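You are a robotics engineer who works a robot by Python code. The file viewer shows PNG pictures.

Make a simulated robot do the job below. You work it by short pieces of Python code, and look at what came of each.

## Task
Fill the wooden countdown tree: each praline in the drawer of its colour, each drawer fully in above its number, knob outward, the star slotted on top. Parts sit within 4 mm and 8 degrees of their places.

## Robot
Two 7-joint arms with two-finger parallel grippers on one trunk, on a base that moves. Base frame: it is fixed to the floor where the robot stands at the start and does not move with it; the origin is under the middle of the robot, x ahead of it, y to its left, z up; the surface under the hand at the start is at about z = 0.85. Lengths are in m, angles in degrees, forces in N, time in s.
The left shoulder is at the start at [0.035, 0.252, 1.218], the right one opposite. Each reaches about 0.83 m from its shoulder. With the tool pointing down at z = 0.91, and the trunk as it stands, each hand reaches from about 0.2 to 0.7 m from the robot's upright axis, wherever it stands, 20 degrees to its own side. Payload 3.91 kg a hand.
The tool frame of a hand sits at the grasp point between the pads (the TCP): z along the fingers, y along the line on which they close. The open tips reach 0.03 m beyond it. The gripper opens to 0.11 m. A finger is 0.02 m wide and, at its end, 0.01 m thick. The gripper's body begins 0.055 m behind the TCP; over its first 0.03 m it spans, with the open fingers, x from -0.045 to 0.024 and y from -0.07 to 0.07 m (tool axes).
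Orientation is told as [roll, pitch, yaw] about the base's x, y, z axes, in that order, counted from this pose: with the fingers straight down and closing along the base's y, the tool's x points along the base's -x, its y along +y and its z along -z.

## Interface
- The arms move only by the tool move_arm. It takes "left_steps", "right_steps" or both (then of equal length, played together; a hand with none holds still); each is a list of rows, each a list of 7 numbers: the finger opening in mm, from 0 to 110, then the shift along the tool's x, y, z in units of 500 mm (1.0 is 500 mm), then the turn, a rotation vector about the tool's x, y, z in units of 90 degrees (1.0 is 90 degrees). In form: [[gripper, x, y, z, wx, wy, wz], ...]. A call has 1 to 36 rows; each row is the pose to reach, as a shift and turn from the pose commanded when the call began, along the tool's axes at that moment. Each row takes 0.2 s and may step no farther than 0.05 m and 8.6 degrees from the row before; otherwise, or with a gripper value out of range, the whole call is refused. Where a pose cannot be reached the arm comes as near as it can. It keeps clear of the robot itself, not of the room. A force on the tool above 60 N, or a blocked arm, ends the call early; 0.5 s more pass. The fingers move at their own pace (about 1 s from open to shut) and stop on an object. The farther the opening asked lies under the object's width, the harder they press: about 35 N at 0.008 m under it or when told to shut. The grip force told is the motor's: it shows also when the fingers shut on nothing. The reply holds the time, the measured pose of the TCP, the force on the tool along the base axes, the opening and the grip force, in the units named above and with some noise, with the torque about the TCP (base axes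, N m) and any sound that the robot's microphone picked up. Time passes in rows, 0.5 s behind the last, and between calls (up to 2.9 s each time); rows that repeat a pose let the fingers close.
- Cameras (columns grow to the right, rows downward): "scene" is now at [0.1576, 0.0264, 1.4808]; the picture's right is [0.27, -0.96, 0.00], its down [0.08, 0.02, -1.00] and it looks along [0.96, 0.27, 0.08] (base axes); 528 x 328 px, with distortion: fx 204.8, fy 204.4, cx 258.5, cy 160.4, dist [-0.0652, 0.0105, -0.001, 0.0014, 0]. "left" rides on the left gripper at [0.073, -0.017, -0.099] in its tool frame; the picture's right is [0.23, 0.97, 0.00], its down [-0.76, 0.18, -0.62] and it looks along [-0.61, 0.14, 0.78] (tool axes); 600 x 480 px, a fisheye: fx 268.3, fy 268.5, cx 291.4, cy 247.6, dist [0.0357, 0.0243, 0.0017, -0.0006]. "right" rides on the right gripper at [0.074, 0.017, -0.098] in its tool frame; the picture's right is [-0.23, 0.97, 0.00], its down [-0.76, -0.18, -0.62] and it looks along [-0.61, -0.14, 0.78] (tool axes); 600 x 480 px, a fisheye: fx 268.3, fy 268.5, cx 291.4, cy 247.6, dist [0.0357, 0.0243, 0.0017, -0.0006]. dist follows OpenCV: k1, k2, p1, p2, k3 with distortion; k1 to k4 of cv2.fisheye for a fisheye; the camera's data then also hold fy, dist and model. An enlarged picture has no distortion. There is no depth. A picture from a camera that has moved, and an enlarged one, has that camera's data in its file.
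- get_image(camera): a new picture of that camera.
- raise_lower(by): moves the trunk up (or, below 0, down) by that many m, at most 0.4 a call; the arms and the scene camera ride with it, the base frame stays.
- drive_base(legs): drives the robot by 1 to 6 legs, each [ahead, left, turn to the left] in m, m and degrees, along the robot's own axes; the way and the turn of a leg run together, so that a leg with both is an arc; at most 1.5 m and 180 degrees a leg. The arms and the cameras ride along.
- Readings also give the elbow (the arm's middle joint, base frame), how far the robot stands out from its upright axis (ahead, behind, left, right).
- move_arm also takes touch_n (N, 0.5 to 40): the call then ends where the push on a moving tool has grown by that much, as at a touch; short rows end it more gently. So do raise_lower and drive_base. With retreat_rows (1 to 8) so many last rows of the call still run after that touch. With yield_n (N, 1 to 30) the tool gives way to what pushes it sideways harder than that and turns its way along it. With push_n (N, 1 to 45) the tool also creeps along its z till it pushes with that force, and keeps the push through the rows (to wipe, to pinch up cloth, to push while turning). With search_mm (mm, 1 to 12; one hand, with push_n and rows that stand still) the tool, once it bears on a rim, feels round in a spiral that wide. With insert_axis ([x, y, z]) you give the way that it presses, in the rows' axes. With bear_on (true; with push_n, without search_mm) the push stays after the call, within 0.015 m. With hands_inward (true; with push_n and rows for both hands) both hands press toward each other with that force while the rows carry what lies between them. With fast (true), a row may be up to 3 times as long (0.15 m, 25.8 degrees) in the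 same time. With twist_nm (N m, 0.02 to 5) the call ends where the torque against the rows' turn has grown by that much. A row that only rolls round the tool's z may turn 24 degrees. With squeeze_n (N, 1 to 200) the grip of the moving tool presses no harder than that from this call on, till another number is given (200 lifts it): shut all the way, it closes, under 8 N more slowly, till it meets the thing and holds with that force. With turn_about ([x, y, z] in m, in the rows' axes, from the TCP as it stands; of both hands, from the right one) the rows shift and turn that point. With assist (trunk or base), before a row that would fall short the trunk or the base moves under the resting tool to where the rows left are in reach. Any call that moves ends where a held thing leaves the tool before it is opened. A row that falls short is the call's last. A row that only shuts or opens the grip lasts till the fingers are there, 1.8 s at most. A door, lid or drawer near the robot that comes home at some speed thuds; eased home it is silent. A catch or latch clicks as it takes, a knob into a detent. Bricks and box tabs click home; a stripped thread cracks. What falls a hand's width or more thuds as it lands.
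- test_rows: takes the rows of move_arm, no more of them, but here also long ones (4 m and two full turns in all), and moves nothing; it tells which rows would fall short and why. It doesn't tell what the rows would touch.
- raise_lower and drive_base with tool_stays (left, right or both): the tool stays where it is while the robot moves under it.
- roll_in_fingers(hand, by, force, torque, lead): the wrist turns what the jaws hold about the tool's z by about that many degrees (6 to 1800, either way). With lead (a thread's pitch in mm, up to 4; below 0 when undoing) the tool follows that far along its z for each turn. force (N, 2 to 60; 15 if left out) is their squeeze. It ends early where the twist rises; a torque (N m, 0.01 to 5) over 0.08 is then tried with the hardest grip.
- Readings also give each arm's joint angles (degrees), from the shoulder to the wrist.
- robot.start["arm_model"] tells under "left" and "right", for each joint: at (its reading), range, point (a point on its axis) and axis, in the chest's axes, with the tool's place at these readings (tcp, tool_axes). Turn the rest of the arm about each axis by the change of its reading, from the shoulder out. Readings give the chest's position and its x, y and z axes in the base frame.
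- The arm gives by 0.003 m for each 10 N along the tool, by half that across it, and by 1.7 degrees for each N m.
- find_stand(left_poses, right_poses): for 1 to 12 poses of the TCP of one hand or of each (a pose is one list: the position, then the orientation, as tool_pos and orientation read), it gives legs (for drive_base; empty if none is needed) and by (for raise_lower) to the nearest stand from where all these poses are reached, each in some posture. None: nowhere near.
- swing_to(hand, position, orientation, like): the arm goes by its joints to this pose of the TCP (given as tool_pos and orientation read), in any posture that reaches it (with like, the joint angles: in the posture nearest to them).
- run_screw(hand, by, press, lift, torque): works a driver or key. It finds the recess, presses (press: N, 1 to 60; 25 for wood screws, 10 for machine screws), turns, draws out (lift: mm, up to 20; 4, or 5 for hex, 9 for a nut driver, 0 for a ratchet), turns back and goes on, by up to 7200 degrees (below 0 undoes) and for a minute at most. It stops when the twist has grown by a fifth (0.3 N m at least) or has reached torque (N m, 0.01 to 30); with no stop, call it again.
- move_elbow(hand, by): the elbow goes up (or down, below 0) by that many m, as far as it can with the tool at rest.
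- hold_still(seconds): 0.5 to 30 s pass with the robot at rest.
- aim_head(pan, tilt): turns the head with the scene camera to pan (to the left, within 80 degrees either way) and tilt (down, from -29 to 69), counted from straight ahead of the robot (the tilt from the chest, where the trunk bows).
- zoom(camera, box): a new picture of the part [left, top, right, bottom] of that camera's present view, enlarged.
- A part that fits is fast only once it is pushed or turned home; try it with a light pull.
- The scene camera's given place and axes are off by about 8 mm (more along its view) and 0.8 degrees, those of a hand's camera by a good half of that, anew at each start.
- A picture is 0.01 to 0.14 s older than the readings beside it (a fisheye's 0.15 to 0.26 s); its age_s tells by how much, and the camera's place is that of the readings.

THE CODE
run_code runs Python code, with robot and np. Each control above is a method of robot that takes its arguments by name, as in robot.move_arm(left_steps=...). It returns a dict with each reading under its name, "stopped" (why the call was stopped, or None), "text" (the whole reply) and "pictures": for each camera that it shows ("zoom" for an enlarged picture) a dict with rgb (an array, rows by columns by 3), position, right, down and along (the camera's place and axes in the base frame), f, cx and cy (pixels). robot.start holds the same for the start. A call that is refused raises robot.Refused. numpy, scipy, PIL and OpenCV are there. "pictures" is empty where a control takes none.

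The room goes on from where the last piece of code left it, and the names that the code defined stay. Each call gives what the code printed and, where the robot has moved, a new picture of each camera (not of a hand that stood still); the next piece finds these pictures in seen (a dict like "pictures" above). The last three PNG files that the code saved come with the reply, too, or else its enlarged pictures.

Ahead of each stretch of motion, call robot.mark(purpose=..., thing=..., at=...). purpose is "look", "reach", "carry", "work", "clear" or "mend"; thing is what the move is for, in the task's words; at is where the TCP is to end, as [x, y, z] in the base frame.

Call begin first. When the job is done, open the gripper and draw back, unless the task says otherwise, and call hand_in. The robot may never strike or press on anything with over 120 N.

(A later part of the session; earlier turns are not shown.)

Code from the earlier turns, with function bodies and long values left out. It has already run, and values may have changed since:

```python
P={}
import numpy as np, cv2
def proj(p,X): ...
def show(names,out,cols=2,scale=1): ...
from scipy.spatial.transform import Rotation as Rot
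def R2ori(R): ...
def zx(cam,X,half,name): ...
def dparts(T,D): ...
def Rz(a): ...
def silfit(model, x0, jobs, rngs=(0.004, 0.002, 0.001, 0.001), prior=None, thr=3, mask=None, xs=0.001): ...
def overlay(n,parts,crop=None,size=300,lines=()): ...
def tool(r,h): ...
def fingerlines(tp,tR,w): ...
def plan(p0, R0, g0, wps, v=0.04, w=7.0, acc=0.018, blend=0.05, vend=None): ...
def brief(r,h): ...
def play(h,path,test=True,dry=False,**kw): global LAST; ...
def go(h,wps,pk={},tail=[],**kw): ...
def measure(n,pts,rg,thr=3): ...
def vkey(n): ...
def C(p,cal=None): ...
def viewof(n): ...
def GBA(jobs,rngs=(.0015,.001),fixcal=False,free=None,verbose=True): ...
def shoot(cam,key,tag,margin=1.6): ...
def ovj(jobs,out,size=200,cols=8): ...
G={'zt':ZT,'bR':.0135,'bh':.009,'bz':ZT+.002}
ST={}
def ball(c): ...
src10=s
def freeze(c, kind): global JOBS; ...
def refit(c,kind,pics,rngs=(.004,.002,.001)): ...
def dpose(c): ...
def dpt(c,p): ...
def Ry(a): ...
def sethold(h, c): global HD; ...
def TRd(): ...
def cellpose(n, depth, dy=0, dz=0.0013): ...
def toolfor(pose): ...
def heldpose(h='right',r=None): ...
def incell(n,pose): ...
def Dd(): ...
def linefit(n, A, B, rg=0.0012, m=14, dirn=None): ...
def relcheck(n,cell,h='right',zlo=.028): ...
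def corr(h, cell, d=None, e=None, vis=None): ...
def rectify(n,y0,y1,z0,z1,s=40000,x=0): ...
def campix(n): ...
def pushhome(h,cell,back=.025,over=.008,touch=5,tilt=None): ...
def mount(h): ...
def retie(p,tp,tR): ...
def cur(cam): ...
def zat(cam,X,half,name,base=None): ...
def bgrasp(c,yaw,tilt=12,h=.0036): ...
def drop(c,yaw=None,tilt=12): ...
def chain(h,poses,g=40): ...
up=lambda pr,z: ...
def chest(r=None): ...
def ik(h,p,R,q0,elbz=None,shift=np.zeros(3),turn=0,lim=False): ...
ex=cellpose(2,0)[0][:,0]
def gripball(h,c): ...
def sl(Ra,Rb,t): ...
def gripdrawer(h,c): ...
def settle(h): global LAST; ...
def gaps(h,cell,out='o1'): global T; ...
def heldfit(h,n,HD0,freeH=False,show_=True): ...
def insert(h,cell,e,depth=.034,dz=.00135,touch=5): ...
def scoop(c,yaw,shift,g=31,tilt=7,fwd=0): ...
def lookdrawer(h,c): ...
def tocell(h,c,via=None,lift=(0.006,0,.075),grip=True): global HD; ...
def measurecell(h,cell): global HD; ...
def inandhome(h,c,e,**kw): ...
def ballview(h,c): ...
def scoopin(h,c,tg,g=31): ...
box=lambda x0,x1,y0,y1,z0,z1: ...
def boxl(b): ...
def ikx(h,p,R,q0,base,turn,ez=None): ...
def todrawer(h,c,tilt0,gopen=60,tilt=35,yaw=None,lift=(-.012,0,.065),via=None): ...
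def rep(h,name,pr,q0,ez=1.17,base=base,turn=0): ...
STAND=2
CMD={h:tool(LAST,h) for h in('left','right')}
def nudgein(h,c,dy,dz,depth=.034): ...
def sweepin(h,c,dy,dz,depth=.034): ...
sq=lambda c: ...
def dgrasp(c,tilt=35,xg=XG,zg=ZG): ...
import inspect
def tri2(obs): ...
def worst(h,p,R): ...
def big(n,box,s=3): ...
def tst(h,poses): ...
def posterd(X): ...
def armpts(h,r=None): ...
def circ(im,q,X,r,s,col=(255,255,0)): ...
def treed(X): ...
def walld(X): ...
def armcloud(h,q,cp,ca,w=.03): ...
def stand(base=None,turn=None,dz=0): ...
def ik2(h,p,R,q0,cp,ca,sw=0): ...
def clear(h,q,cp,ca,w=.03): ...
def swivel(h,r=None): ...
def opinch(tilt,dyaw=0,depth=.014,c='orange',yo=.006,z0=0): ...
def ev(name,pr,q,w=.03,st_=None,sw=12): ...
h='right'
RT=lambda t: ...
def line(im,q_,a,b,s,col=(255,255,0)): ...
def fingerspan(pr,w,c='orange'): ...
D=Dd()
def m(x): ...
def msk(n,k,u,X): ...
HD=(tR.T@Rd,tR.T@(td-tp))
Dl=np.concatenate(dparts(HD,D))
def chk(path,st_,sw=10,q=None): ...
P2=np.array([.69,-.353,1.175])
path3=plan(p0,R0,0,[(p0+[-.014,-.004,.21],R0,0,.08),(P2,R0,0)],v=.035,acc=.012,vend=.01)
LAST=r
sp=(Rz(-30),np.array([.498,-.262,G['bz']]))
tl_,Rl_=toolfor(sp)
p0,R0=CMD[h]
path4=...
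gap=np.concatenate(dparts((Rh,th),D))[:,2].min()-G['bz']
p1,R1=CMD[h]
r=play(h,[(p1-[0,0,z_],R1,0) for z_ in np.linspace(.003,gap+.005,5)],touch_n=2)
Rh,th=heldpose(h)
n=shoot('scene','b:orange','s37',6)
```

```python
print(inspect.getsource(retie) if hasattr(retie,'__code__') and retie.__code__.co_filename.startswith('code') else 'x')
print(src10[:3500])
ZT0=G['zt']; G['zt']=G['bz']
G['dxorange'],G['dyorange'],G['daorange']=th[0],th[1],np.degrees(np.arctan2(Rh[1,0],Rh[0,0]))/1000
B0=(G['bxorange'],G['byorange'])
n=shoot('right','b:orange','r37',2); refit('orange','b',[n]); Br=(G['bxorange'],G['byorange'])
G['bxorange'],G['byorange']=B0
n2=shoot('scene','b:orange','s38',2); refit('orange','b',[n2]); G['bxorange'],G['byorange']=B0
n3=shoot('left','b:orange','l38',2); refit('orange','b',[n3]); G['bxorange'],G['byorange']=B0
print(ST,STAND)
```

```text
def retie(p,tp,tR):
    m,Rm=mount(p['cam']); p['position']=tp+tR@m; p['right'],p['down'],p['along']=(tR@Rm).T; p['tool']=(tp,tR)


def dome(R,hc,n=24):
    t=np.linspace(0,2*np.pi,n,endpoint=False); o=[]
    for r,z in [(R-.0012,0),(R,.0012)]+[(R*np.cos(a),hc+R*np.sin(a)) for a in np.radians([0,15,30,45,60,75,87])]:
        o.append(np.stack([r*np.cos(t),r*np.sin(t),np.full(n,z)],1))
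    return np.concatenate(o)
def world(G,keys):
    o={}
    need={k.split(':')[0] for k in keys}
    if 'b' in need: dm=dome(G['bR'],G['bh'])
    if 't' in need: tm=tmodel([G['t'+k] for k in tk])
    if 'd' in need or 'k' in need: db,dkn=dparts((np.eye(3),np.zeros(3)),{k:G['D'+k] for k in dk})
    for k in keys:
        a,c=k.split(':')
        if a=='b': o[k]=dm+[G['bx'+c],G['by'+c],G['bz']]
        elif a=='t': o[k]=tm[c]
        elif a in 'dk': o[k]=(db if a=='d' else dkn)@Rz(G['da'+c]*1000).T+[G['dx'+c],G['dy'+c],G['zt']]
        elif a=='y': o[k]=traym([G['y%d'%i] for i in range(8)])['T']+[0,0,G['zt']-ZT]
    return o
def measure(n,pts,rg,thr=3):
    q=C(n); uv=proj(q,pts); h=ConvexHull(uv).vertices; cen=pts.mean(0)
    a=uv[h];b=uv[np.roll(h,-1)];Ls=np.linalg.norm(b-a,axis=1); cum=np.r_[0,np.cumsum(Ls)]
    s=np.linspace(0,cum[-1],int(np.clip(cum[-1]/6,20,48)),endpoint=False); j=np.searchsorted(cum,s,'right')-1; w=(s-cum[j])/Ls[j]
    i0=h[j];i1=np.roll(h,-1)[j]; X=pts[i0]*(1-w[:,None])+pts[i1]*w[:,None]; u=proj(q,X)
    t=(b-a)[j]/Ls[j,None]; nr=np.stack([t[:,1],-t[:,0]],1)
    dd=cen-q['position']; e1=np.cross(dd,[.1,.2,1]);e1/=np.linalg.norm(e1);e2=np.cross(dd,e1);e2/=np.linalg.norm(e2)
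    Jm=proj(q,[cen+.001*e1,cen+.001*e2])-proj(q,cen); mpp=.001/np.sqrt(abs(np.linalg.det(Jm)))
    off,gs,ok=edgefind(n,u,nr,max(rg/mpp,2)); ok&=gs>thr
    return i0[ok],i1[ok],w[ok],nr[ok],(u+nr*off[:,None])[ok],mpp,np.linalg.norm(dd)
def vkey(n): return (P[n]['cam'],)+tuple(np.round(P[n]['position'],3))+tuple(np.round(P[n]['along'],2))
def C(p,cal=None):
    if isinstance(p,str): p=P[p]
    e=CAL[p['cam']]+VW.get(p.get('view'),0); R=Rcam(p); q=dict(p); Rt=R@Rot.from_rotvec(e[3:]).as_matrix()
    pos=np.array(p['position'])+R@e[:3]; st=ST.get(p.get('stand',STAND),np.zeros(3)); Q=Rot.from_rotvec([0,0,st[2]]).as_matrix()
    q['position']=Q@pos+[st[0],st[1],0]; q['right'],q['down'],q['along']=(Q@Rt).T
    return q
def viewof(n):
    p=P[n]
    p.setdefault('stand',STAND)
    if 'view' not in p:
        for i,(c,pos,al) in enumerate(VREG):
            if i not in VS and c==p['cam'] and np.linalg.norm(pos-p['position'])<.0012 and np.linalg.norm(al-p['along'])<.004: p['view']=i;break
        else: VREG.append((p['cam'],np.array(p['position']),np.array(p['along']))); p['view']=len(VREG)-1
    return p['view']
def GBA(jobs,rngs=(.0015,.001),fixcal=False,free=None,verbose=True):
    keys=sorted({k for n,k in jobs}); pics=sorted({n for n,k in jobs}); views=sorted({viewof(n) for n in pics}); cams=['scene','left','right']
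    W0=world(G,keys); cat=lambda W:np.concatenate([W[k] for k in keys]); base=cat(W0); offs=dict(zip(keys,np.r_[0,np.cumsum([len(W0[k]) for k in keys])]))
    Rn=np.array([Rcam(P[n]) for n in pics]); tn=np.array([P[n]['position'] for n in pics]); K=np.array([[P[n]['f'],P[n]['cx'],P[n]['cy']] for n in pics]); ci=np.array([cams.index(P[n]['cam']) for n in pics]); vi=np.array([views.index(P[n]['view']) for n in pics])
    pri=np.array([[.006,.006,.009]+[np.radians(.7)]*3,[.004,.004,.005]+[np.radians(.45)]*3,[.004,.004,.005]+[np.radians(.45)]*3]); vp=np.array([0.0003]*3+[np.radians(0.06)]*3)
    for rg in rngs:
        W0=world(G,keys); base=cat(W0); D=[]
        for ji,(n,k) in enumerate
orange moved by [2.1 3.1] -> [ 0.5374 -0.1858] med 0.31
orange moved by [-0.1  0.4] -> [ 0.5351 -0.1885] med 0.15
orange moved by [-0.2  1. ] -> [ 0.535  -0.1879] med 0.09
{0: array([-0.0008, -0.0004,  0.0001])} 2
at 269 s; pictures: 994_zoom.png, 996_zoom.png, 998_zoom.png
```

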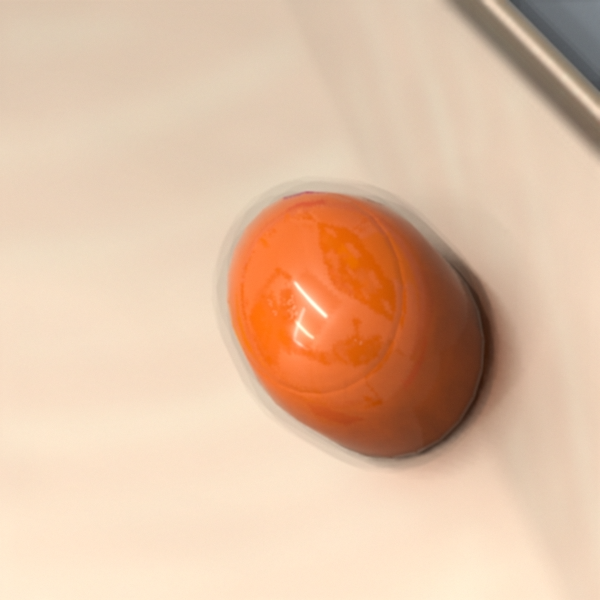

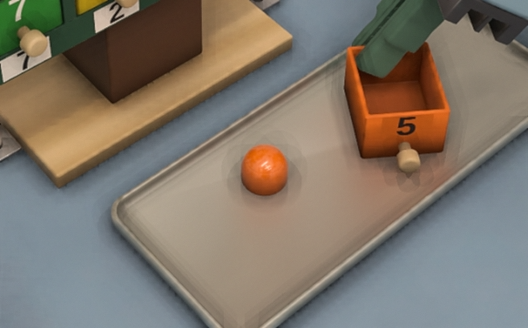

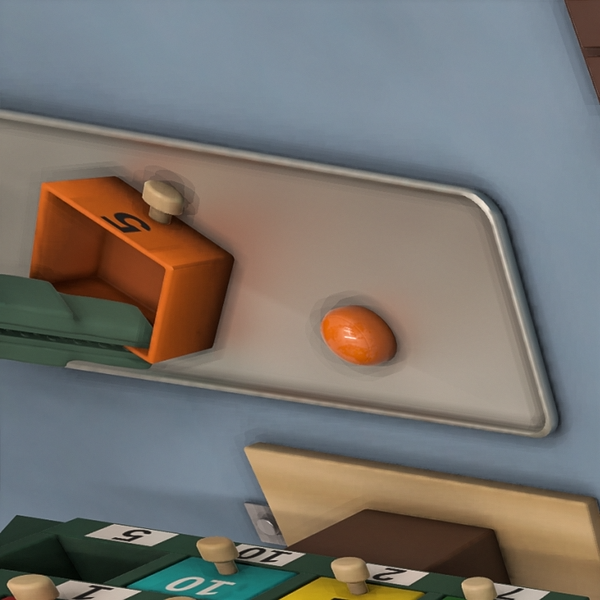

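```python
G['dxorange']-=.0021; G['dyorange']-=.0031
p0,R0=CMD[h]; bg=bgrasp('orange',-30,12,.004); rv=Rot.from_matrix(bg[1]@R0.T).as_rotvec(); RT=lambda t:Rot.from_rotvec(rv*t).as_matrix()@R0
pa=plan(p0,R0,18,[(p0+[-.002,0,.055],R0,18,.02),(np.array([.515,-.225,.985]),RT(.55),28,.1),(bg[0]+[-.004,0,.05],bg[1],35,.03),(bg[0],bg[1],35)],v=.035,w=8.2,acc=.014,vend=.002)
path=[(p0,R0,18)]+pa
q=np.array(LAST['right_joint angles']); mn=[]
for p,R,g in path:
    q,er=ik2(h,p,R,q,*stand(),12); a,b=clear(h,q,*stand(),g/1000); mn.append((min(a.values()),min(b.values()),int((p+.03*R[:,2])[2]*1000)))
print(mn); assert min(min(m[:2]) for m in mn)>25
robot.mark(purpose="reach", thing="orange praline", at=list(bg[0]))
r=play(h,path); ballview(h,'orange')
```

```text
[(35, 41, 877), (35, 40, 888), (38, 39, 911), (39, 44, 934), (41, 46, 937), (41, 47, 940), (36, 49, 944), (40, 51, 947), (41, 53, 948), (35, 56, 947), (34, 59, 944), (33, 63, 939), (32, 67, 932), (32, 72, 924), (34, 76, 915), (38, 82, 895), (33, 86, 872), (32, 88, 859), (32, 89, 857)]
right t 273.7 pos [0.5277, -0.1857, 0.8864] ori [-0.3, -12.1, -30.2] F [-0.2, 0.4, 0.2] T [0.02, 0.02, -0.01] w 0.0353 gf 0.0 
  q [107.3, 54.6, -118.2, 102.1, -108.9, 61.9, -94.9] elb [0.2892, -0.3502, 1.2138] out [0.524, 0.28, 0.442, 0.586] stopped None
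   ["right joints allow a turn about the tool's z of: [270.0, -80.0]"]
   err mm [-2.6  0.3 -0.7] deg [-0.3   0.06 -0.26]
tip over floor [-2.1691 -0.0856  3.2654]
at 274 s; pictures: scene, right, o1.png
```

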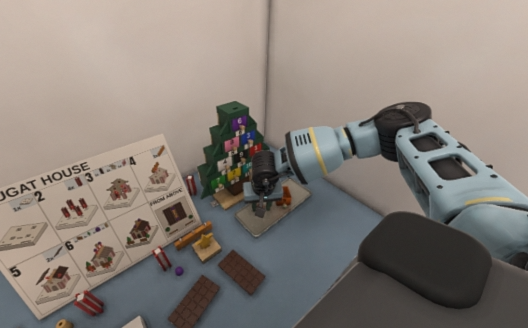

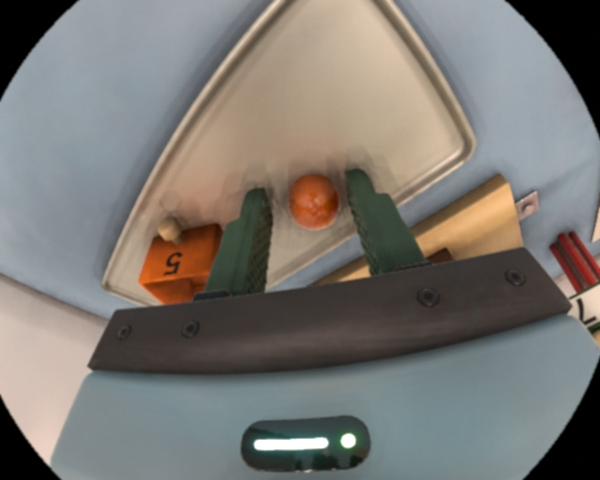

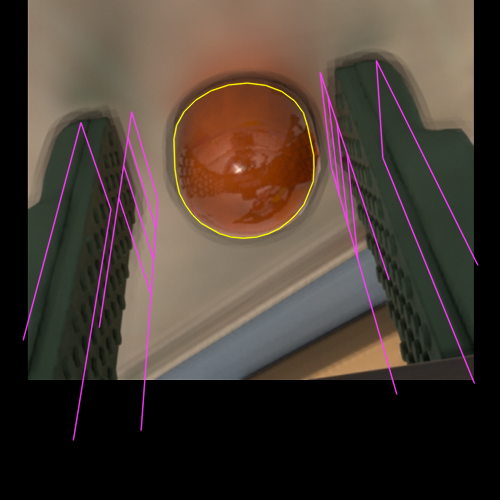

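```python
n=shoot('right','d:orange','r39',1.5); n2=shoot('left','d:orange','l39',1.5)
refit('orange','d',[n,n2],rngs=(.003,.0015,.001))
p0,R0=CMD[h]; p1=p0+[.002,0,.0003]
r=play(h,[(p1,R0,35),(p1,R0,22)],squeeze_n=10)
assert .0245<r[h+'_grip_width']<.028 and r[h+'_grasp_force']>3
freeze('orange','b'); tp,tR=tool(LAST,h); print('tip',(tp+.03*tR[:,2]-ball('orange'))*1000)
c='orange'; tg,Rr=drop(c,None,tilt=12)
robot.mark(purpose="carry", thing="orange praline", at=list(tg))
r=go(h,[(p1+[-.003,0,.065],R0,22,.025),(tg+[0,.005,.035],Rr,22,.025),(tg,Rr,22)],pk=dict(v=.03,acc=.013,vend=.002))
tp,tR=tool(LAST,h); print('tip in drawer frame',dpose(c)[0].T@(tp+.03*tR[:,2]-dpose(c)[1])*1000)
lookdrawer(h,c)
```

```text
orange moved by [ 0.3  0.  -0.6] -> [ 0.4991 -0.2642 -0.0307] med 0.22
right t 274.8 pos [0.5301, -0.1863, 0.8868] ori [-0.3, -12.1, -30.2] F [-0.3, 0.2, 0.7] T [0.02, -0.01, 0.0] w 0.0261 gf 9.3 
  q [107.2, 54.3, -118.0, 101.5, -108.6, 61.9, -95.2] elb [0.2899, -0.349, 1.2113] out [0.526, 0.28, 0.442, 0.584] stopped None
   ["right joints allow a turn about the tool's z of: [270.0, -80.0]"]
   err mm [-2.2 -0.3 -0.6] deg [-0.3   0.06 -0.26]
tip [ 0.2309 -0.6856  3.6654]
right t 276.9 pos [0.5174, -0.2757, 0.9231] ori [-0.3, -12.1, -30.7] F [-0.1, 0.3, -1.0] T [0.01, 0.02, 0.01] w 0.0261 gf 8.7 
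  q [112.0, 66.9, -117.4, 101.4, -104.5, 63.7, -109.8] elb [0.233, -0.3894, 1.2244] out [0.514, 0.28, 0.442, 0.621] stopped None
   ["right joints allow a turn about the tool's z of: [280.0, -60.0]"]
   err mm [-1.5  0.3  0.4] deg [-0.3   0.06 -0.07]
tip in drawer frame [27.901  -0.6782 39.9654]
at 277 s; pictures: scene, right, o1.png
```

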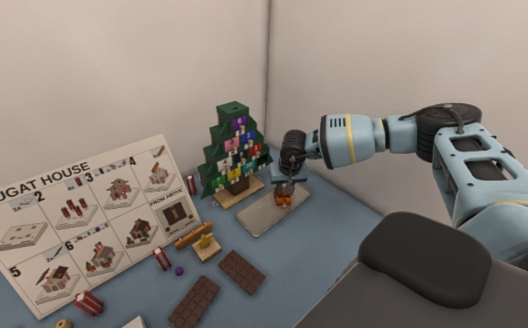

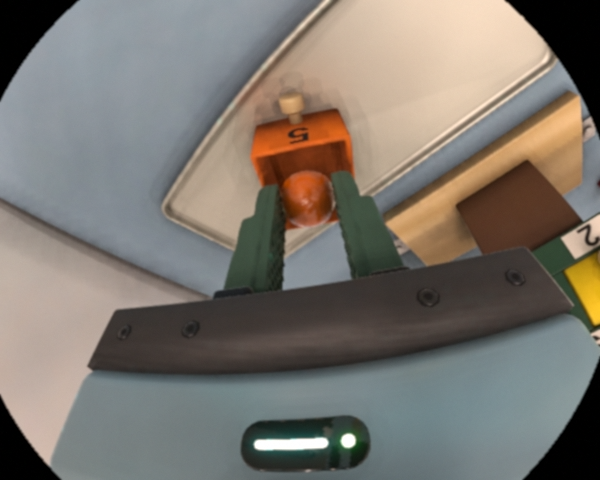

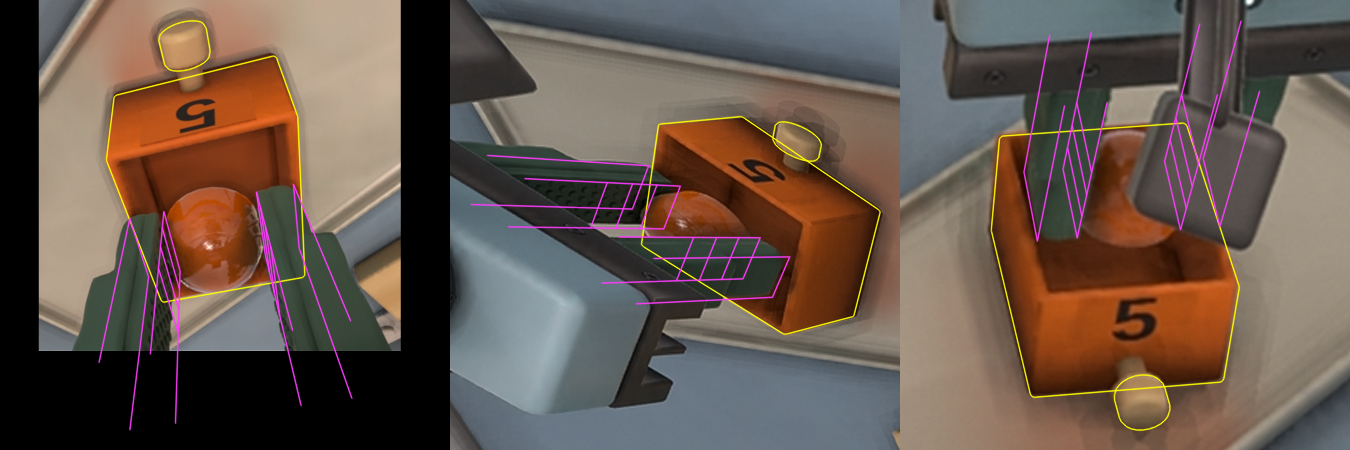

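```python
n=shoot('right','d:orange','r40',1.4); refit('orange','d',[n],rngs=(.002,.001,.001))
g2,Rg=dgrasp(c,35)
path=[(tg,Rr,62)]+plan(tg,Rr,62,[(g2,Rg,62)],v=.03,w=7,acc=.016,vend=.003)
robot.mark(purpose="reach", thing="orange drawer", at=list(g2))
r=play(h,path)
tp,tR=tool(LAST,h); print('tip in drawer frame',dpose(c)[0].T@(tp+.03*tR[:,2]-dpose(c)[1])*1000)
lookdrawer(h,c)
```

```text
orange moved by [-0.8  0.3  0.3] -> [ 0.4983 -0.2639 -0.0304] med 0.11
right t 279.2 pos [0.4907, -0.2608, 0.8954] ori [0.1, -34.9, -30.5] F [0.3, -1.1, 0.4] T [0.0, 0.03, 0.01] w 0.0619 gf 0.0 
  q [104.1, 70.5, -120.6, 118.5, -146.7, 63.6, -78.6] elb [0.2114, -0.3983, 1.2026] out [0.49, 0.28, 0.442, 0.632] stopped None
   ["right joints allow a turn about the tool's z of: [260.0, -100.0]"]
   err mm [-1.4 -0.5  1. ] deg [ 0.12  0.04 -0.08]
tip in drawer frame [ 9.0492 -1.1474 16.994 ]
at 279 s; pictures: scene, right, o1.png
```

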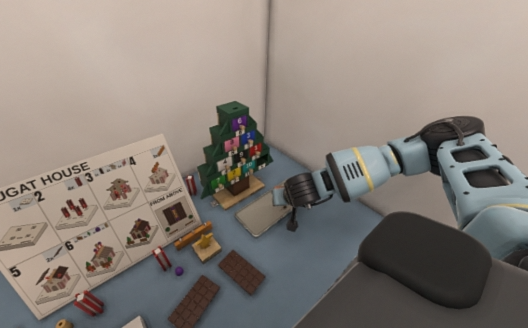

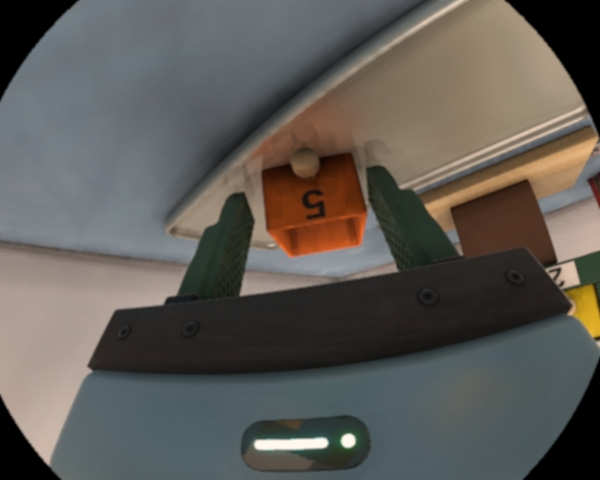

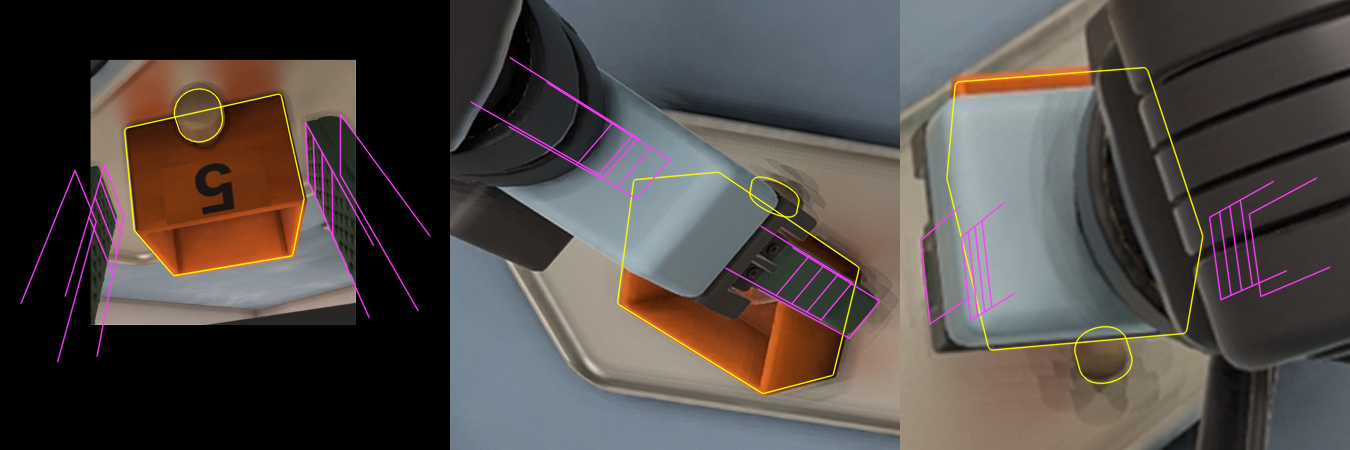

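```python
n=shoot('right','d:orange','r41',1.4); D=Dd(); R_,t_=dpose('orange')
def m(x):
    b,k=dparts((R_@Rz(x[3]*1000),t_+R_@x[:3]),D); return {'b':b,'k':k}
x,e_=silfit(m,np.zeros(4),[(n,'b'),(n,'k')],rngs=(.004,.002,.001),prior=lambda x:np.array([x[2]/.003*.35]))
print('shift in drawer frame',x*1000,e_)
tp,tR=P[n]['tool']
print('tip in drawer',(R_@Rz(x[3]*1000)).T@(tp+.03*tR[:,2]-t_-R_@x[:3])*1000, R2ori(tR),G['daorange']+x[3])
show([overlay(n,list(m(x).values()),1.1,600,lines=fingerlines(tp,tR,.062))],'o1',cols=1)
```

```text
shift in drawer frame [-1.1533  0.5842  0.8373 -0.0198] 0.13084307797303824
tip in drawer [10.2032 -1.7281 16.1567] [  0.1 -34.9 -30.5] -0.03038200073031658
at 279 s; pictures: o1.png
```

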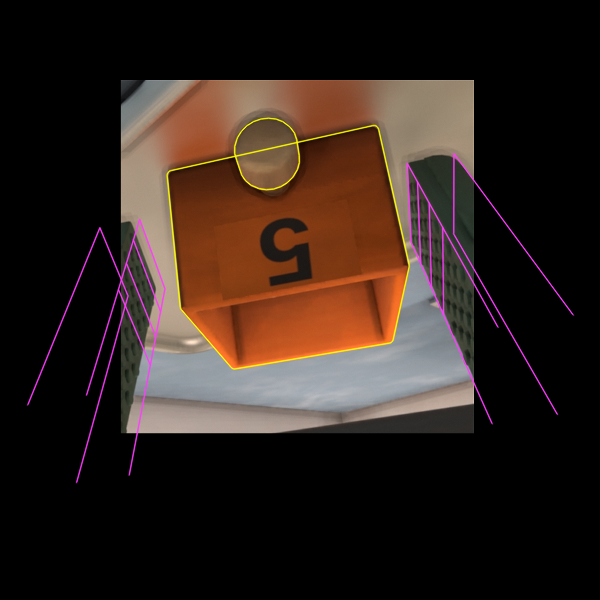

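```python
tn=t_+R_@x[:3]; G['dxorange'],G['dyorange']=tn[0],tn[1]; G['daorange']+=x[3]; dzc=x[2]
zx('left',dpt('orange',[.03,0,.02]),40,'a2')
p0,R0=CMD[h]; p1=p0+R_@[0,.002,0]
r=play(h,[(p1,R0,57),(p1,R0,42)],squeeze_n=20)
assert .048<r[h+'_grip_width']<.0512 and r[h+'_grasp_force']>10
sethold(h,'orange'); HD=(HD[0],HD[1]+HD[0]@[0,0,dzc])
Rh,th=heldpose(h); zx(h,Rh@[.01,0,.022]+th,80,'hf'); HD,M=heldfit(h,'hf',HD,False)
p0,R0=CMD[h]; st,Rs=toolfor(cellpose(5,-0.004,0,0.0008))
wps=[(p0+[0,0,.06],R0,42,.04),(st-ex*.045,Rs,42,.03),(st,Rs,42)]
path=plan(p0,R0,42,wps,v=.03,acc=.012,vend=.002); Dl=np.concatenate(dparts(HD,D))
print([(int(treed(Dl@R.T+p).min()*1000),int((Dl@R.T+p)[:,2].min()*1000)) for p,R,g in path])
robot.mark(purpose="carry", thing="orange drawer", at=list(st))
r=play(h,path); settle(h); e=measurecell(h,5)
Rh,th=heldpose(h); zx('left',Rh@[.03,0,.02]+th,40,'a3'); zx('scene',Rh@[.03,0,.02]+th,27,'a4'); show(['a2','a3','a4'],'o2',cols=3)
```

```text
right t 280.3 pos [0.4919, -0.2589, 0.8951] ori [0.1, -35.2, -30.3] F [0.2, 0.4, -1.4] T [-0.01, 0.03, -0.03] w 0.0492 gf 17.5 
  q [103.8, 70.1, -120.5, 118.3, -147.2, 63.8, -78.2] elb [0.2138, -0.3979, 1.1996] out [0.488, 0.28, 0.442, 0.631] stopped None
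   ["right joints allow a turn about the tool's z of: [260.0, -100.0]"]
   err mm [-1.2 -0.4  0.7] deg [-0.03 -0.21  0.12]
drawer in tool [ 0.0182 -0.0006  0.0377] off-square deg [-0.1396  0.0817]
held fit: shift mm [ 0.18 -0.9   1.01] turn deg [-0.06 -0.04  0.3 ] dH 0.0 med 0.11
[(74, 864), (61, 885), (48, 915), (43, 927), (38, 934), (35, 942), (21, 950), (0, 951), (0, 951), (0, 951)]
right t 282.7 pos [0.56, -0.2706, 0.991] ori [-0.3, -35.3, 2.8] F [-0.2, -0.3, 0.3] T [0.02, 0.03, 0.0] w 0.0492 gf 21.0 
  q [116.0, 75.0, -116.5, 108.1, -117.1, 45.1, -136.7] elb [0.1834, -0.4099, 1.2325] out [0.544, 0.28, 0.442, 0.637] stopped None
   ["right joints allow a turn about the tool's z of: [310.0, -40.0]"]
   err mm [-1.4  0.5  0.3] deg [-0.3  -0.15  0.03]
settled right [0.5599, -0.2705, 0.991] [-0.3, -35.3, 2.8] [-0.3, -0.4, -0.2] err [-1.5  0.6  0.3]
held fit: shift mm [-0.07  0.04  0.06] turn deg [-0.02 -0.14  0.02] dH -0.0 med 0.08
drawer {'L': 0.18, 'R': -0.01, 'top': -0.02} labels {'ly': 0.63, 'lz': 0.06}
model (array([-5.46,  0.54,  1.45]), array([-0.32, -0.27,  0.05]))
at 283 s; pictures: scene, right, o1.png, o2.png
```

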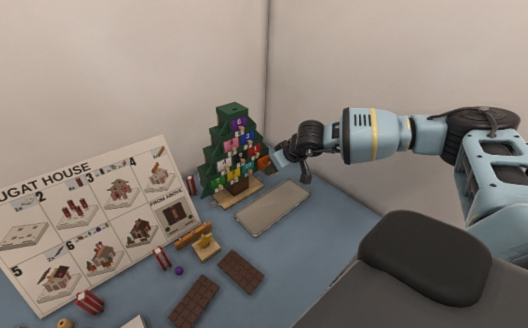

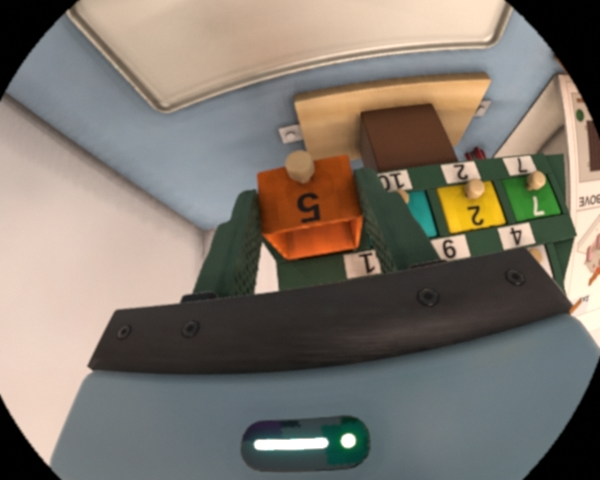

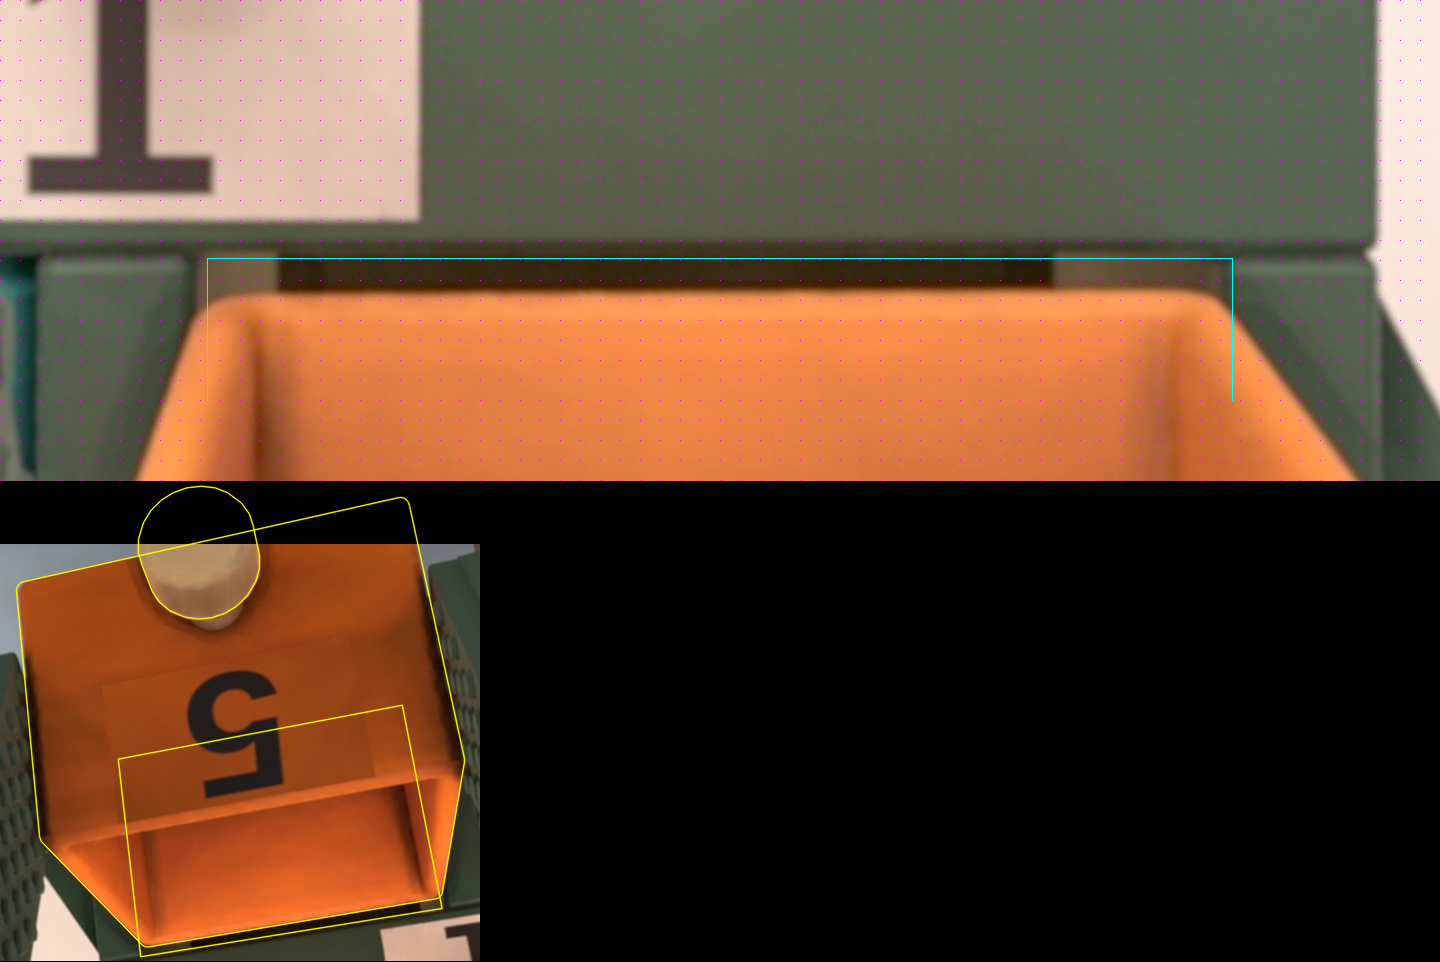

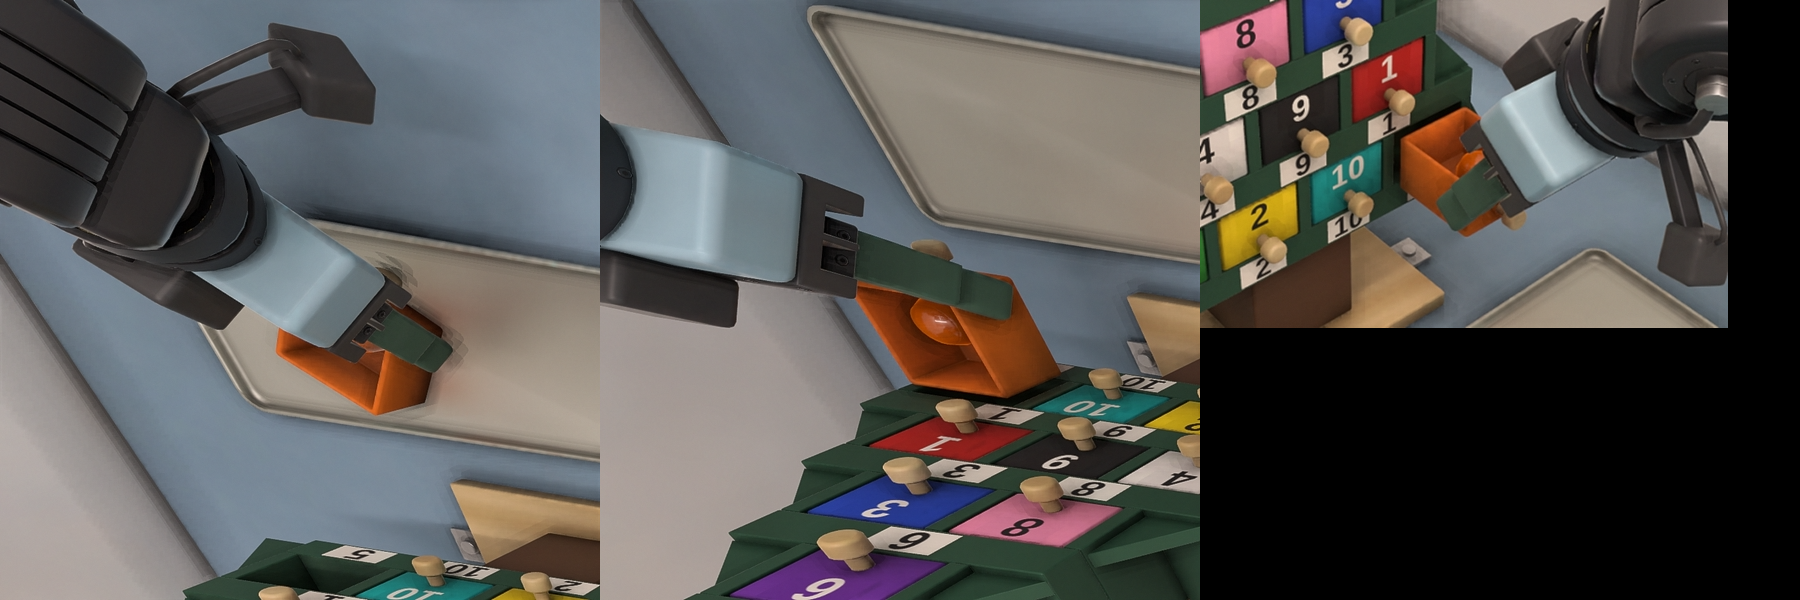

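```python
G['zt']=ZT0
r=inandhome('right','orange',e)
print(r['stopped'])
```

```text
seen dy,dz,yaw [-0.63 -0.06  0.  ]
total offset at rear [-1.39 -0.15  0.39] [-0.3  -0.15  0.03]
right t 284.7 pos [0.5649, -0.2701, 0.9921] ori [0.0, -34.9, 2.6] F [-0.3, 0.6, 0.9] T [0.0, -0.09, -0.01] w 0.0492 gf 20.3 
  q [115.6, 74.0, -116.1, 106.6, -115.8, 44.9, -137.6] elb [0.1929, -0.4051, 1.2356] out [0.549, 0.28, 0.442, 0.635] stopped stopped in row 5 (right hand): the force on the tool changed by as much as was asked; the commanded pose now lies on the row's line, as far along as the tool got
   ["right joints allow a turn about the tool's z of: [310.0, -40.0]", "stopped in row 5 (right hand): the force on the tool changed by as much as was asked; the commanded pose now lies on the row's line, as far along as the tool got"]
   err mm [-36.1  -1.    1.1] deg [-0.38 -0.03  0.06]
(array([-0.72,  0.83,  2.1 ]), array([-0.08,  0.12,  0.03]))
Traceback (most recent call last):
  File "code152", line 2, in <module>
    r=inandhome('right','orange',e)
  File "code61", line 5, in inandhome
    assert not r['stopped'] and incell(cell,heldpose(h))[0][0]>30
           ^^^^^^^^^^^^^^^^^^^^^^^^^^^^^^^^^^^^^^^^^^^^^^^^^^^^^^
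AssertionError
at 285 s; pictures: scene, right
```

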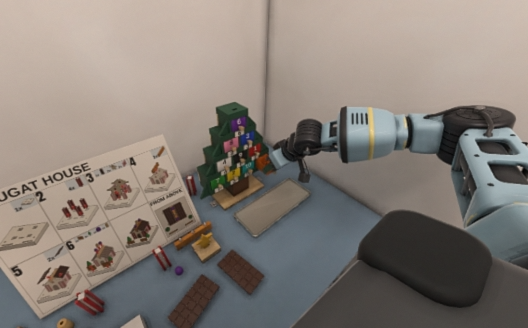

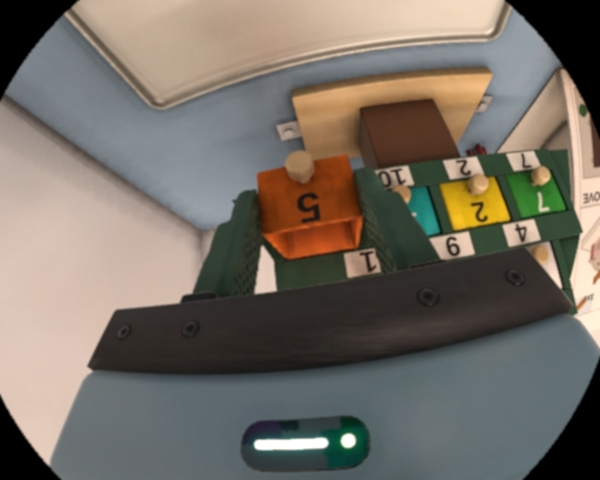

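```python
e=measurecell('right',5)
```

```text
held fit: shift mm [-0.   -0.01 -0.04] turn deg [-0.01  0.19 -0.02] dH -0.0 med 0.1
drawer {'L': 0.27, 'R': -0.17, 'top': -0.07} labels {'ly': 0.9, 'lz': 0.85}
model (array([-0.72,  0.8 ,  1.87]), array([-0.08,  0.32,  0.01]))
at 285 s; pictures: o1.png
```

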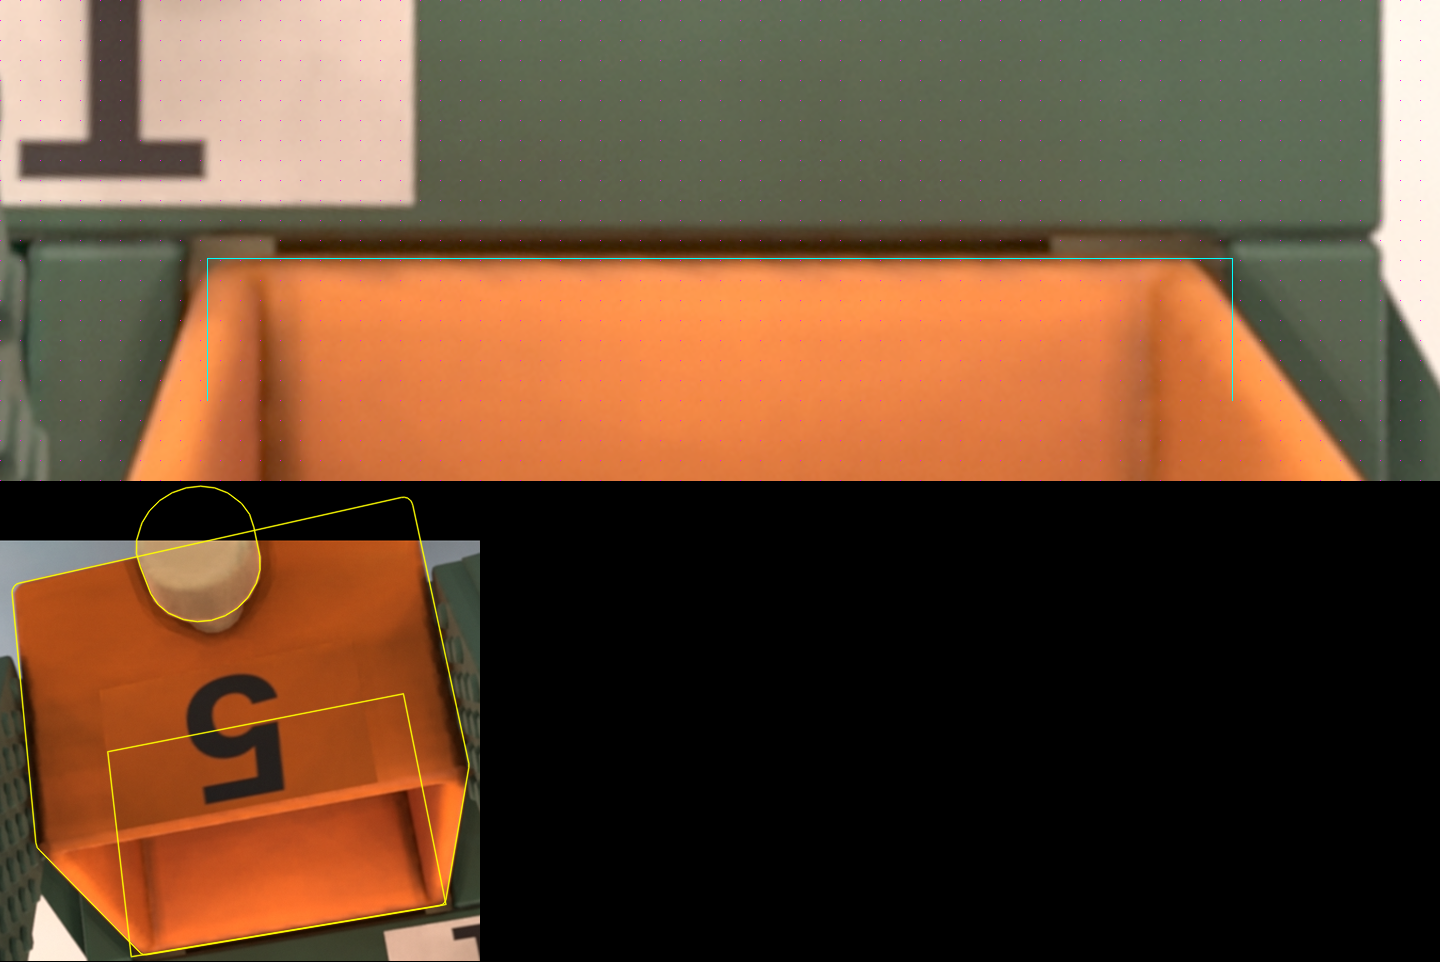

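```python
r=sweepin('right','orange',0.0,.0005)
print(r['stopped'])
```

```text
right t 287.6 pos [0.6002, -0.2684, 0.9915] ori [0.0, -35.0, 2.5] F [0.1, -0.7, -0.5] T [-0.02, 0.0, 0.01] w 0.0492 gf 20.4 
  q [114.2, 68.4, -114.9, 99.2, -111.8, 43.6, -140.3] elb [0.2186, -0.3926, 1.236] out [0.584, 0.28, 0.442, 0.623] stopped None
   ["right joints allow a turn about the tool's z of: [320.0, -30.0]"]
   err mm [ 0.6 -0.1 -1.1] deg [ 0.  -0.1 -0.1]
(array([34.69,  0.6 ,  1.38]), array([-0.08,  0.22, -0.09]))
right t 290.5 pos [0.574, -0.2699, 0.9871] ori [0.0, -35.0, 2.5] F [1.2, 0.7, 0.4] T [-0.03, -0.01, 0.02] w 0.0254 gf 0.0 
  q [114.0, 72.6, -114.8, 104.5, -115.1, 44.4, -138.3] elb [0.1991, -0.4056, 1.2328] out [0.558, 0.28, 0.442, 0.632] stopped None
   ["right joints allow a turn about the tool's z of: [310.0, -40.0]"]
   err mm [-0.4 -0.3 -2.5] deg [ 0.  -0.1 -0.1]
right t 292.8 pos [0.6062, -0.2673, 0.9893] ori [-0.1, -35.0, 2.6] F [-0.7, 0.4, -0.1] T [0.01, 0.0, 0.02] w 0.0254 gf 0.1 
  q [112.7, 67.5, -113.5, 97.7, -111.6, 43.4, -140.8] elb [0.2269, -0.394, 1.2351] out [0.589, 0.28, 0.442, 0.62] stopped stopped in row 9 (right hand): the force on the tool changed by as much as was asked; the commanded pose now lies on the row's line, as far along as the tool got
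   ["right joints allow a turn about the tool's z of: [320.0, -30.0]", "stopped in row 9 (right hand): the force on the tool changed by as much as was asked; the commanded pose now lies on the row's line, as far along as the tool got"]
   err mm [-6.8  0.4 -0.3] deg [-0.08 -0.1  -0.06]
finger corner past the face by mm 1.615480255503528
stopped in row 9 (right hand): the force on the tool changed by as much as was asked; the commanded pose now lies on the row's line, as far along as the tool got
at 293 s; pictures: scene, right
```

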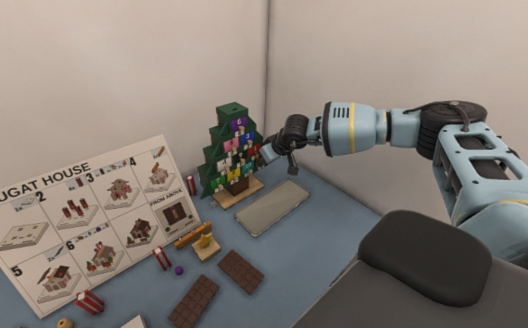

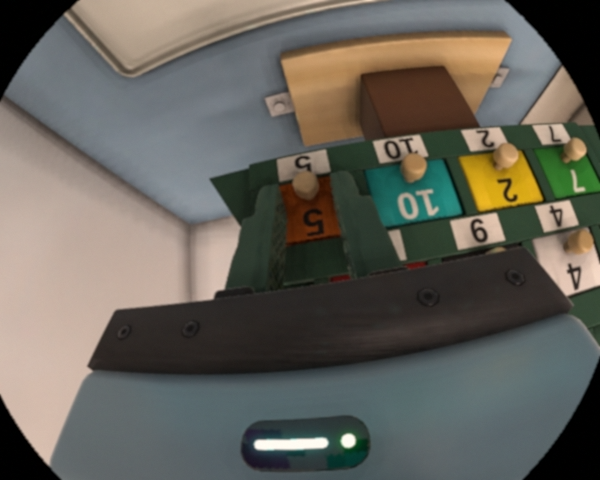

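```python
zx('scene',[.50,.03,.89],27,'st_s3'); zx('left',[.50,.03,.89],40,'st_l3'); zx('scene',[.655,-.178,1.187],27,'top_s5'); zx('left',[.655,-.178,1.187],40,'top_l5')
def crop(n,X,hw,size=600):
    q=C(n); u=proj(q,np.array(X,float))[0]; d=np.linalg.norm(X-q['position']); J_=proj(q,[X+hw*q['right'],X+hw*q['down']])-u; hpx=np.abs(J_).max(); s=size/(2*hpx); o=u-hpx
    CR[n]=(o,s); return cv2.warpAffine(P[n]['rgb'],np.array([[s,0,-o[0]*s],[0,s,-o[1]*s]]),(size,size),flags=cv2.INTER_CUBIC)
CR={}
XS=np.array([.503,.022,.892])
names=['st_r1','st_r2','st_s1','st_s2','st_l2','s1star','z12','lbl','st_l3']
show([crop(n,XS,.045) for n in names],'v1',cols=3)
for n in names: print(n,C(n)['position'].round(3))
```

```text
st_r1 [ 0.388 -0.116  1.062]
st_r2 [ 0.594 -0.34   1.23 ]
st_s1 [0.193 0.094 1.397]
st_s2 [0.288 0.094 1.403]
st_l2 [0.427 0.24  1.413]
s1star [0.145 0.061 1.394]
z12 [ 0.157 -0.032  1.389]
lbl [0.28  0.08  1.418]
st_l3 [0.328 0.241 1.412]
at 293 s; pictures: v1.png
```

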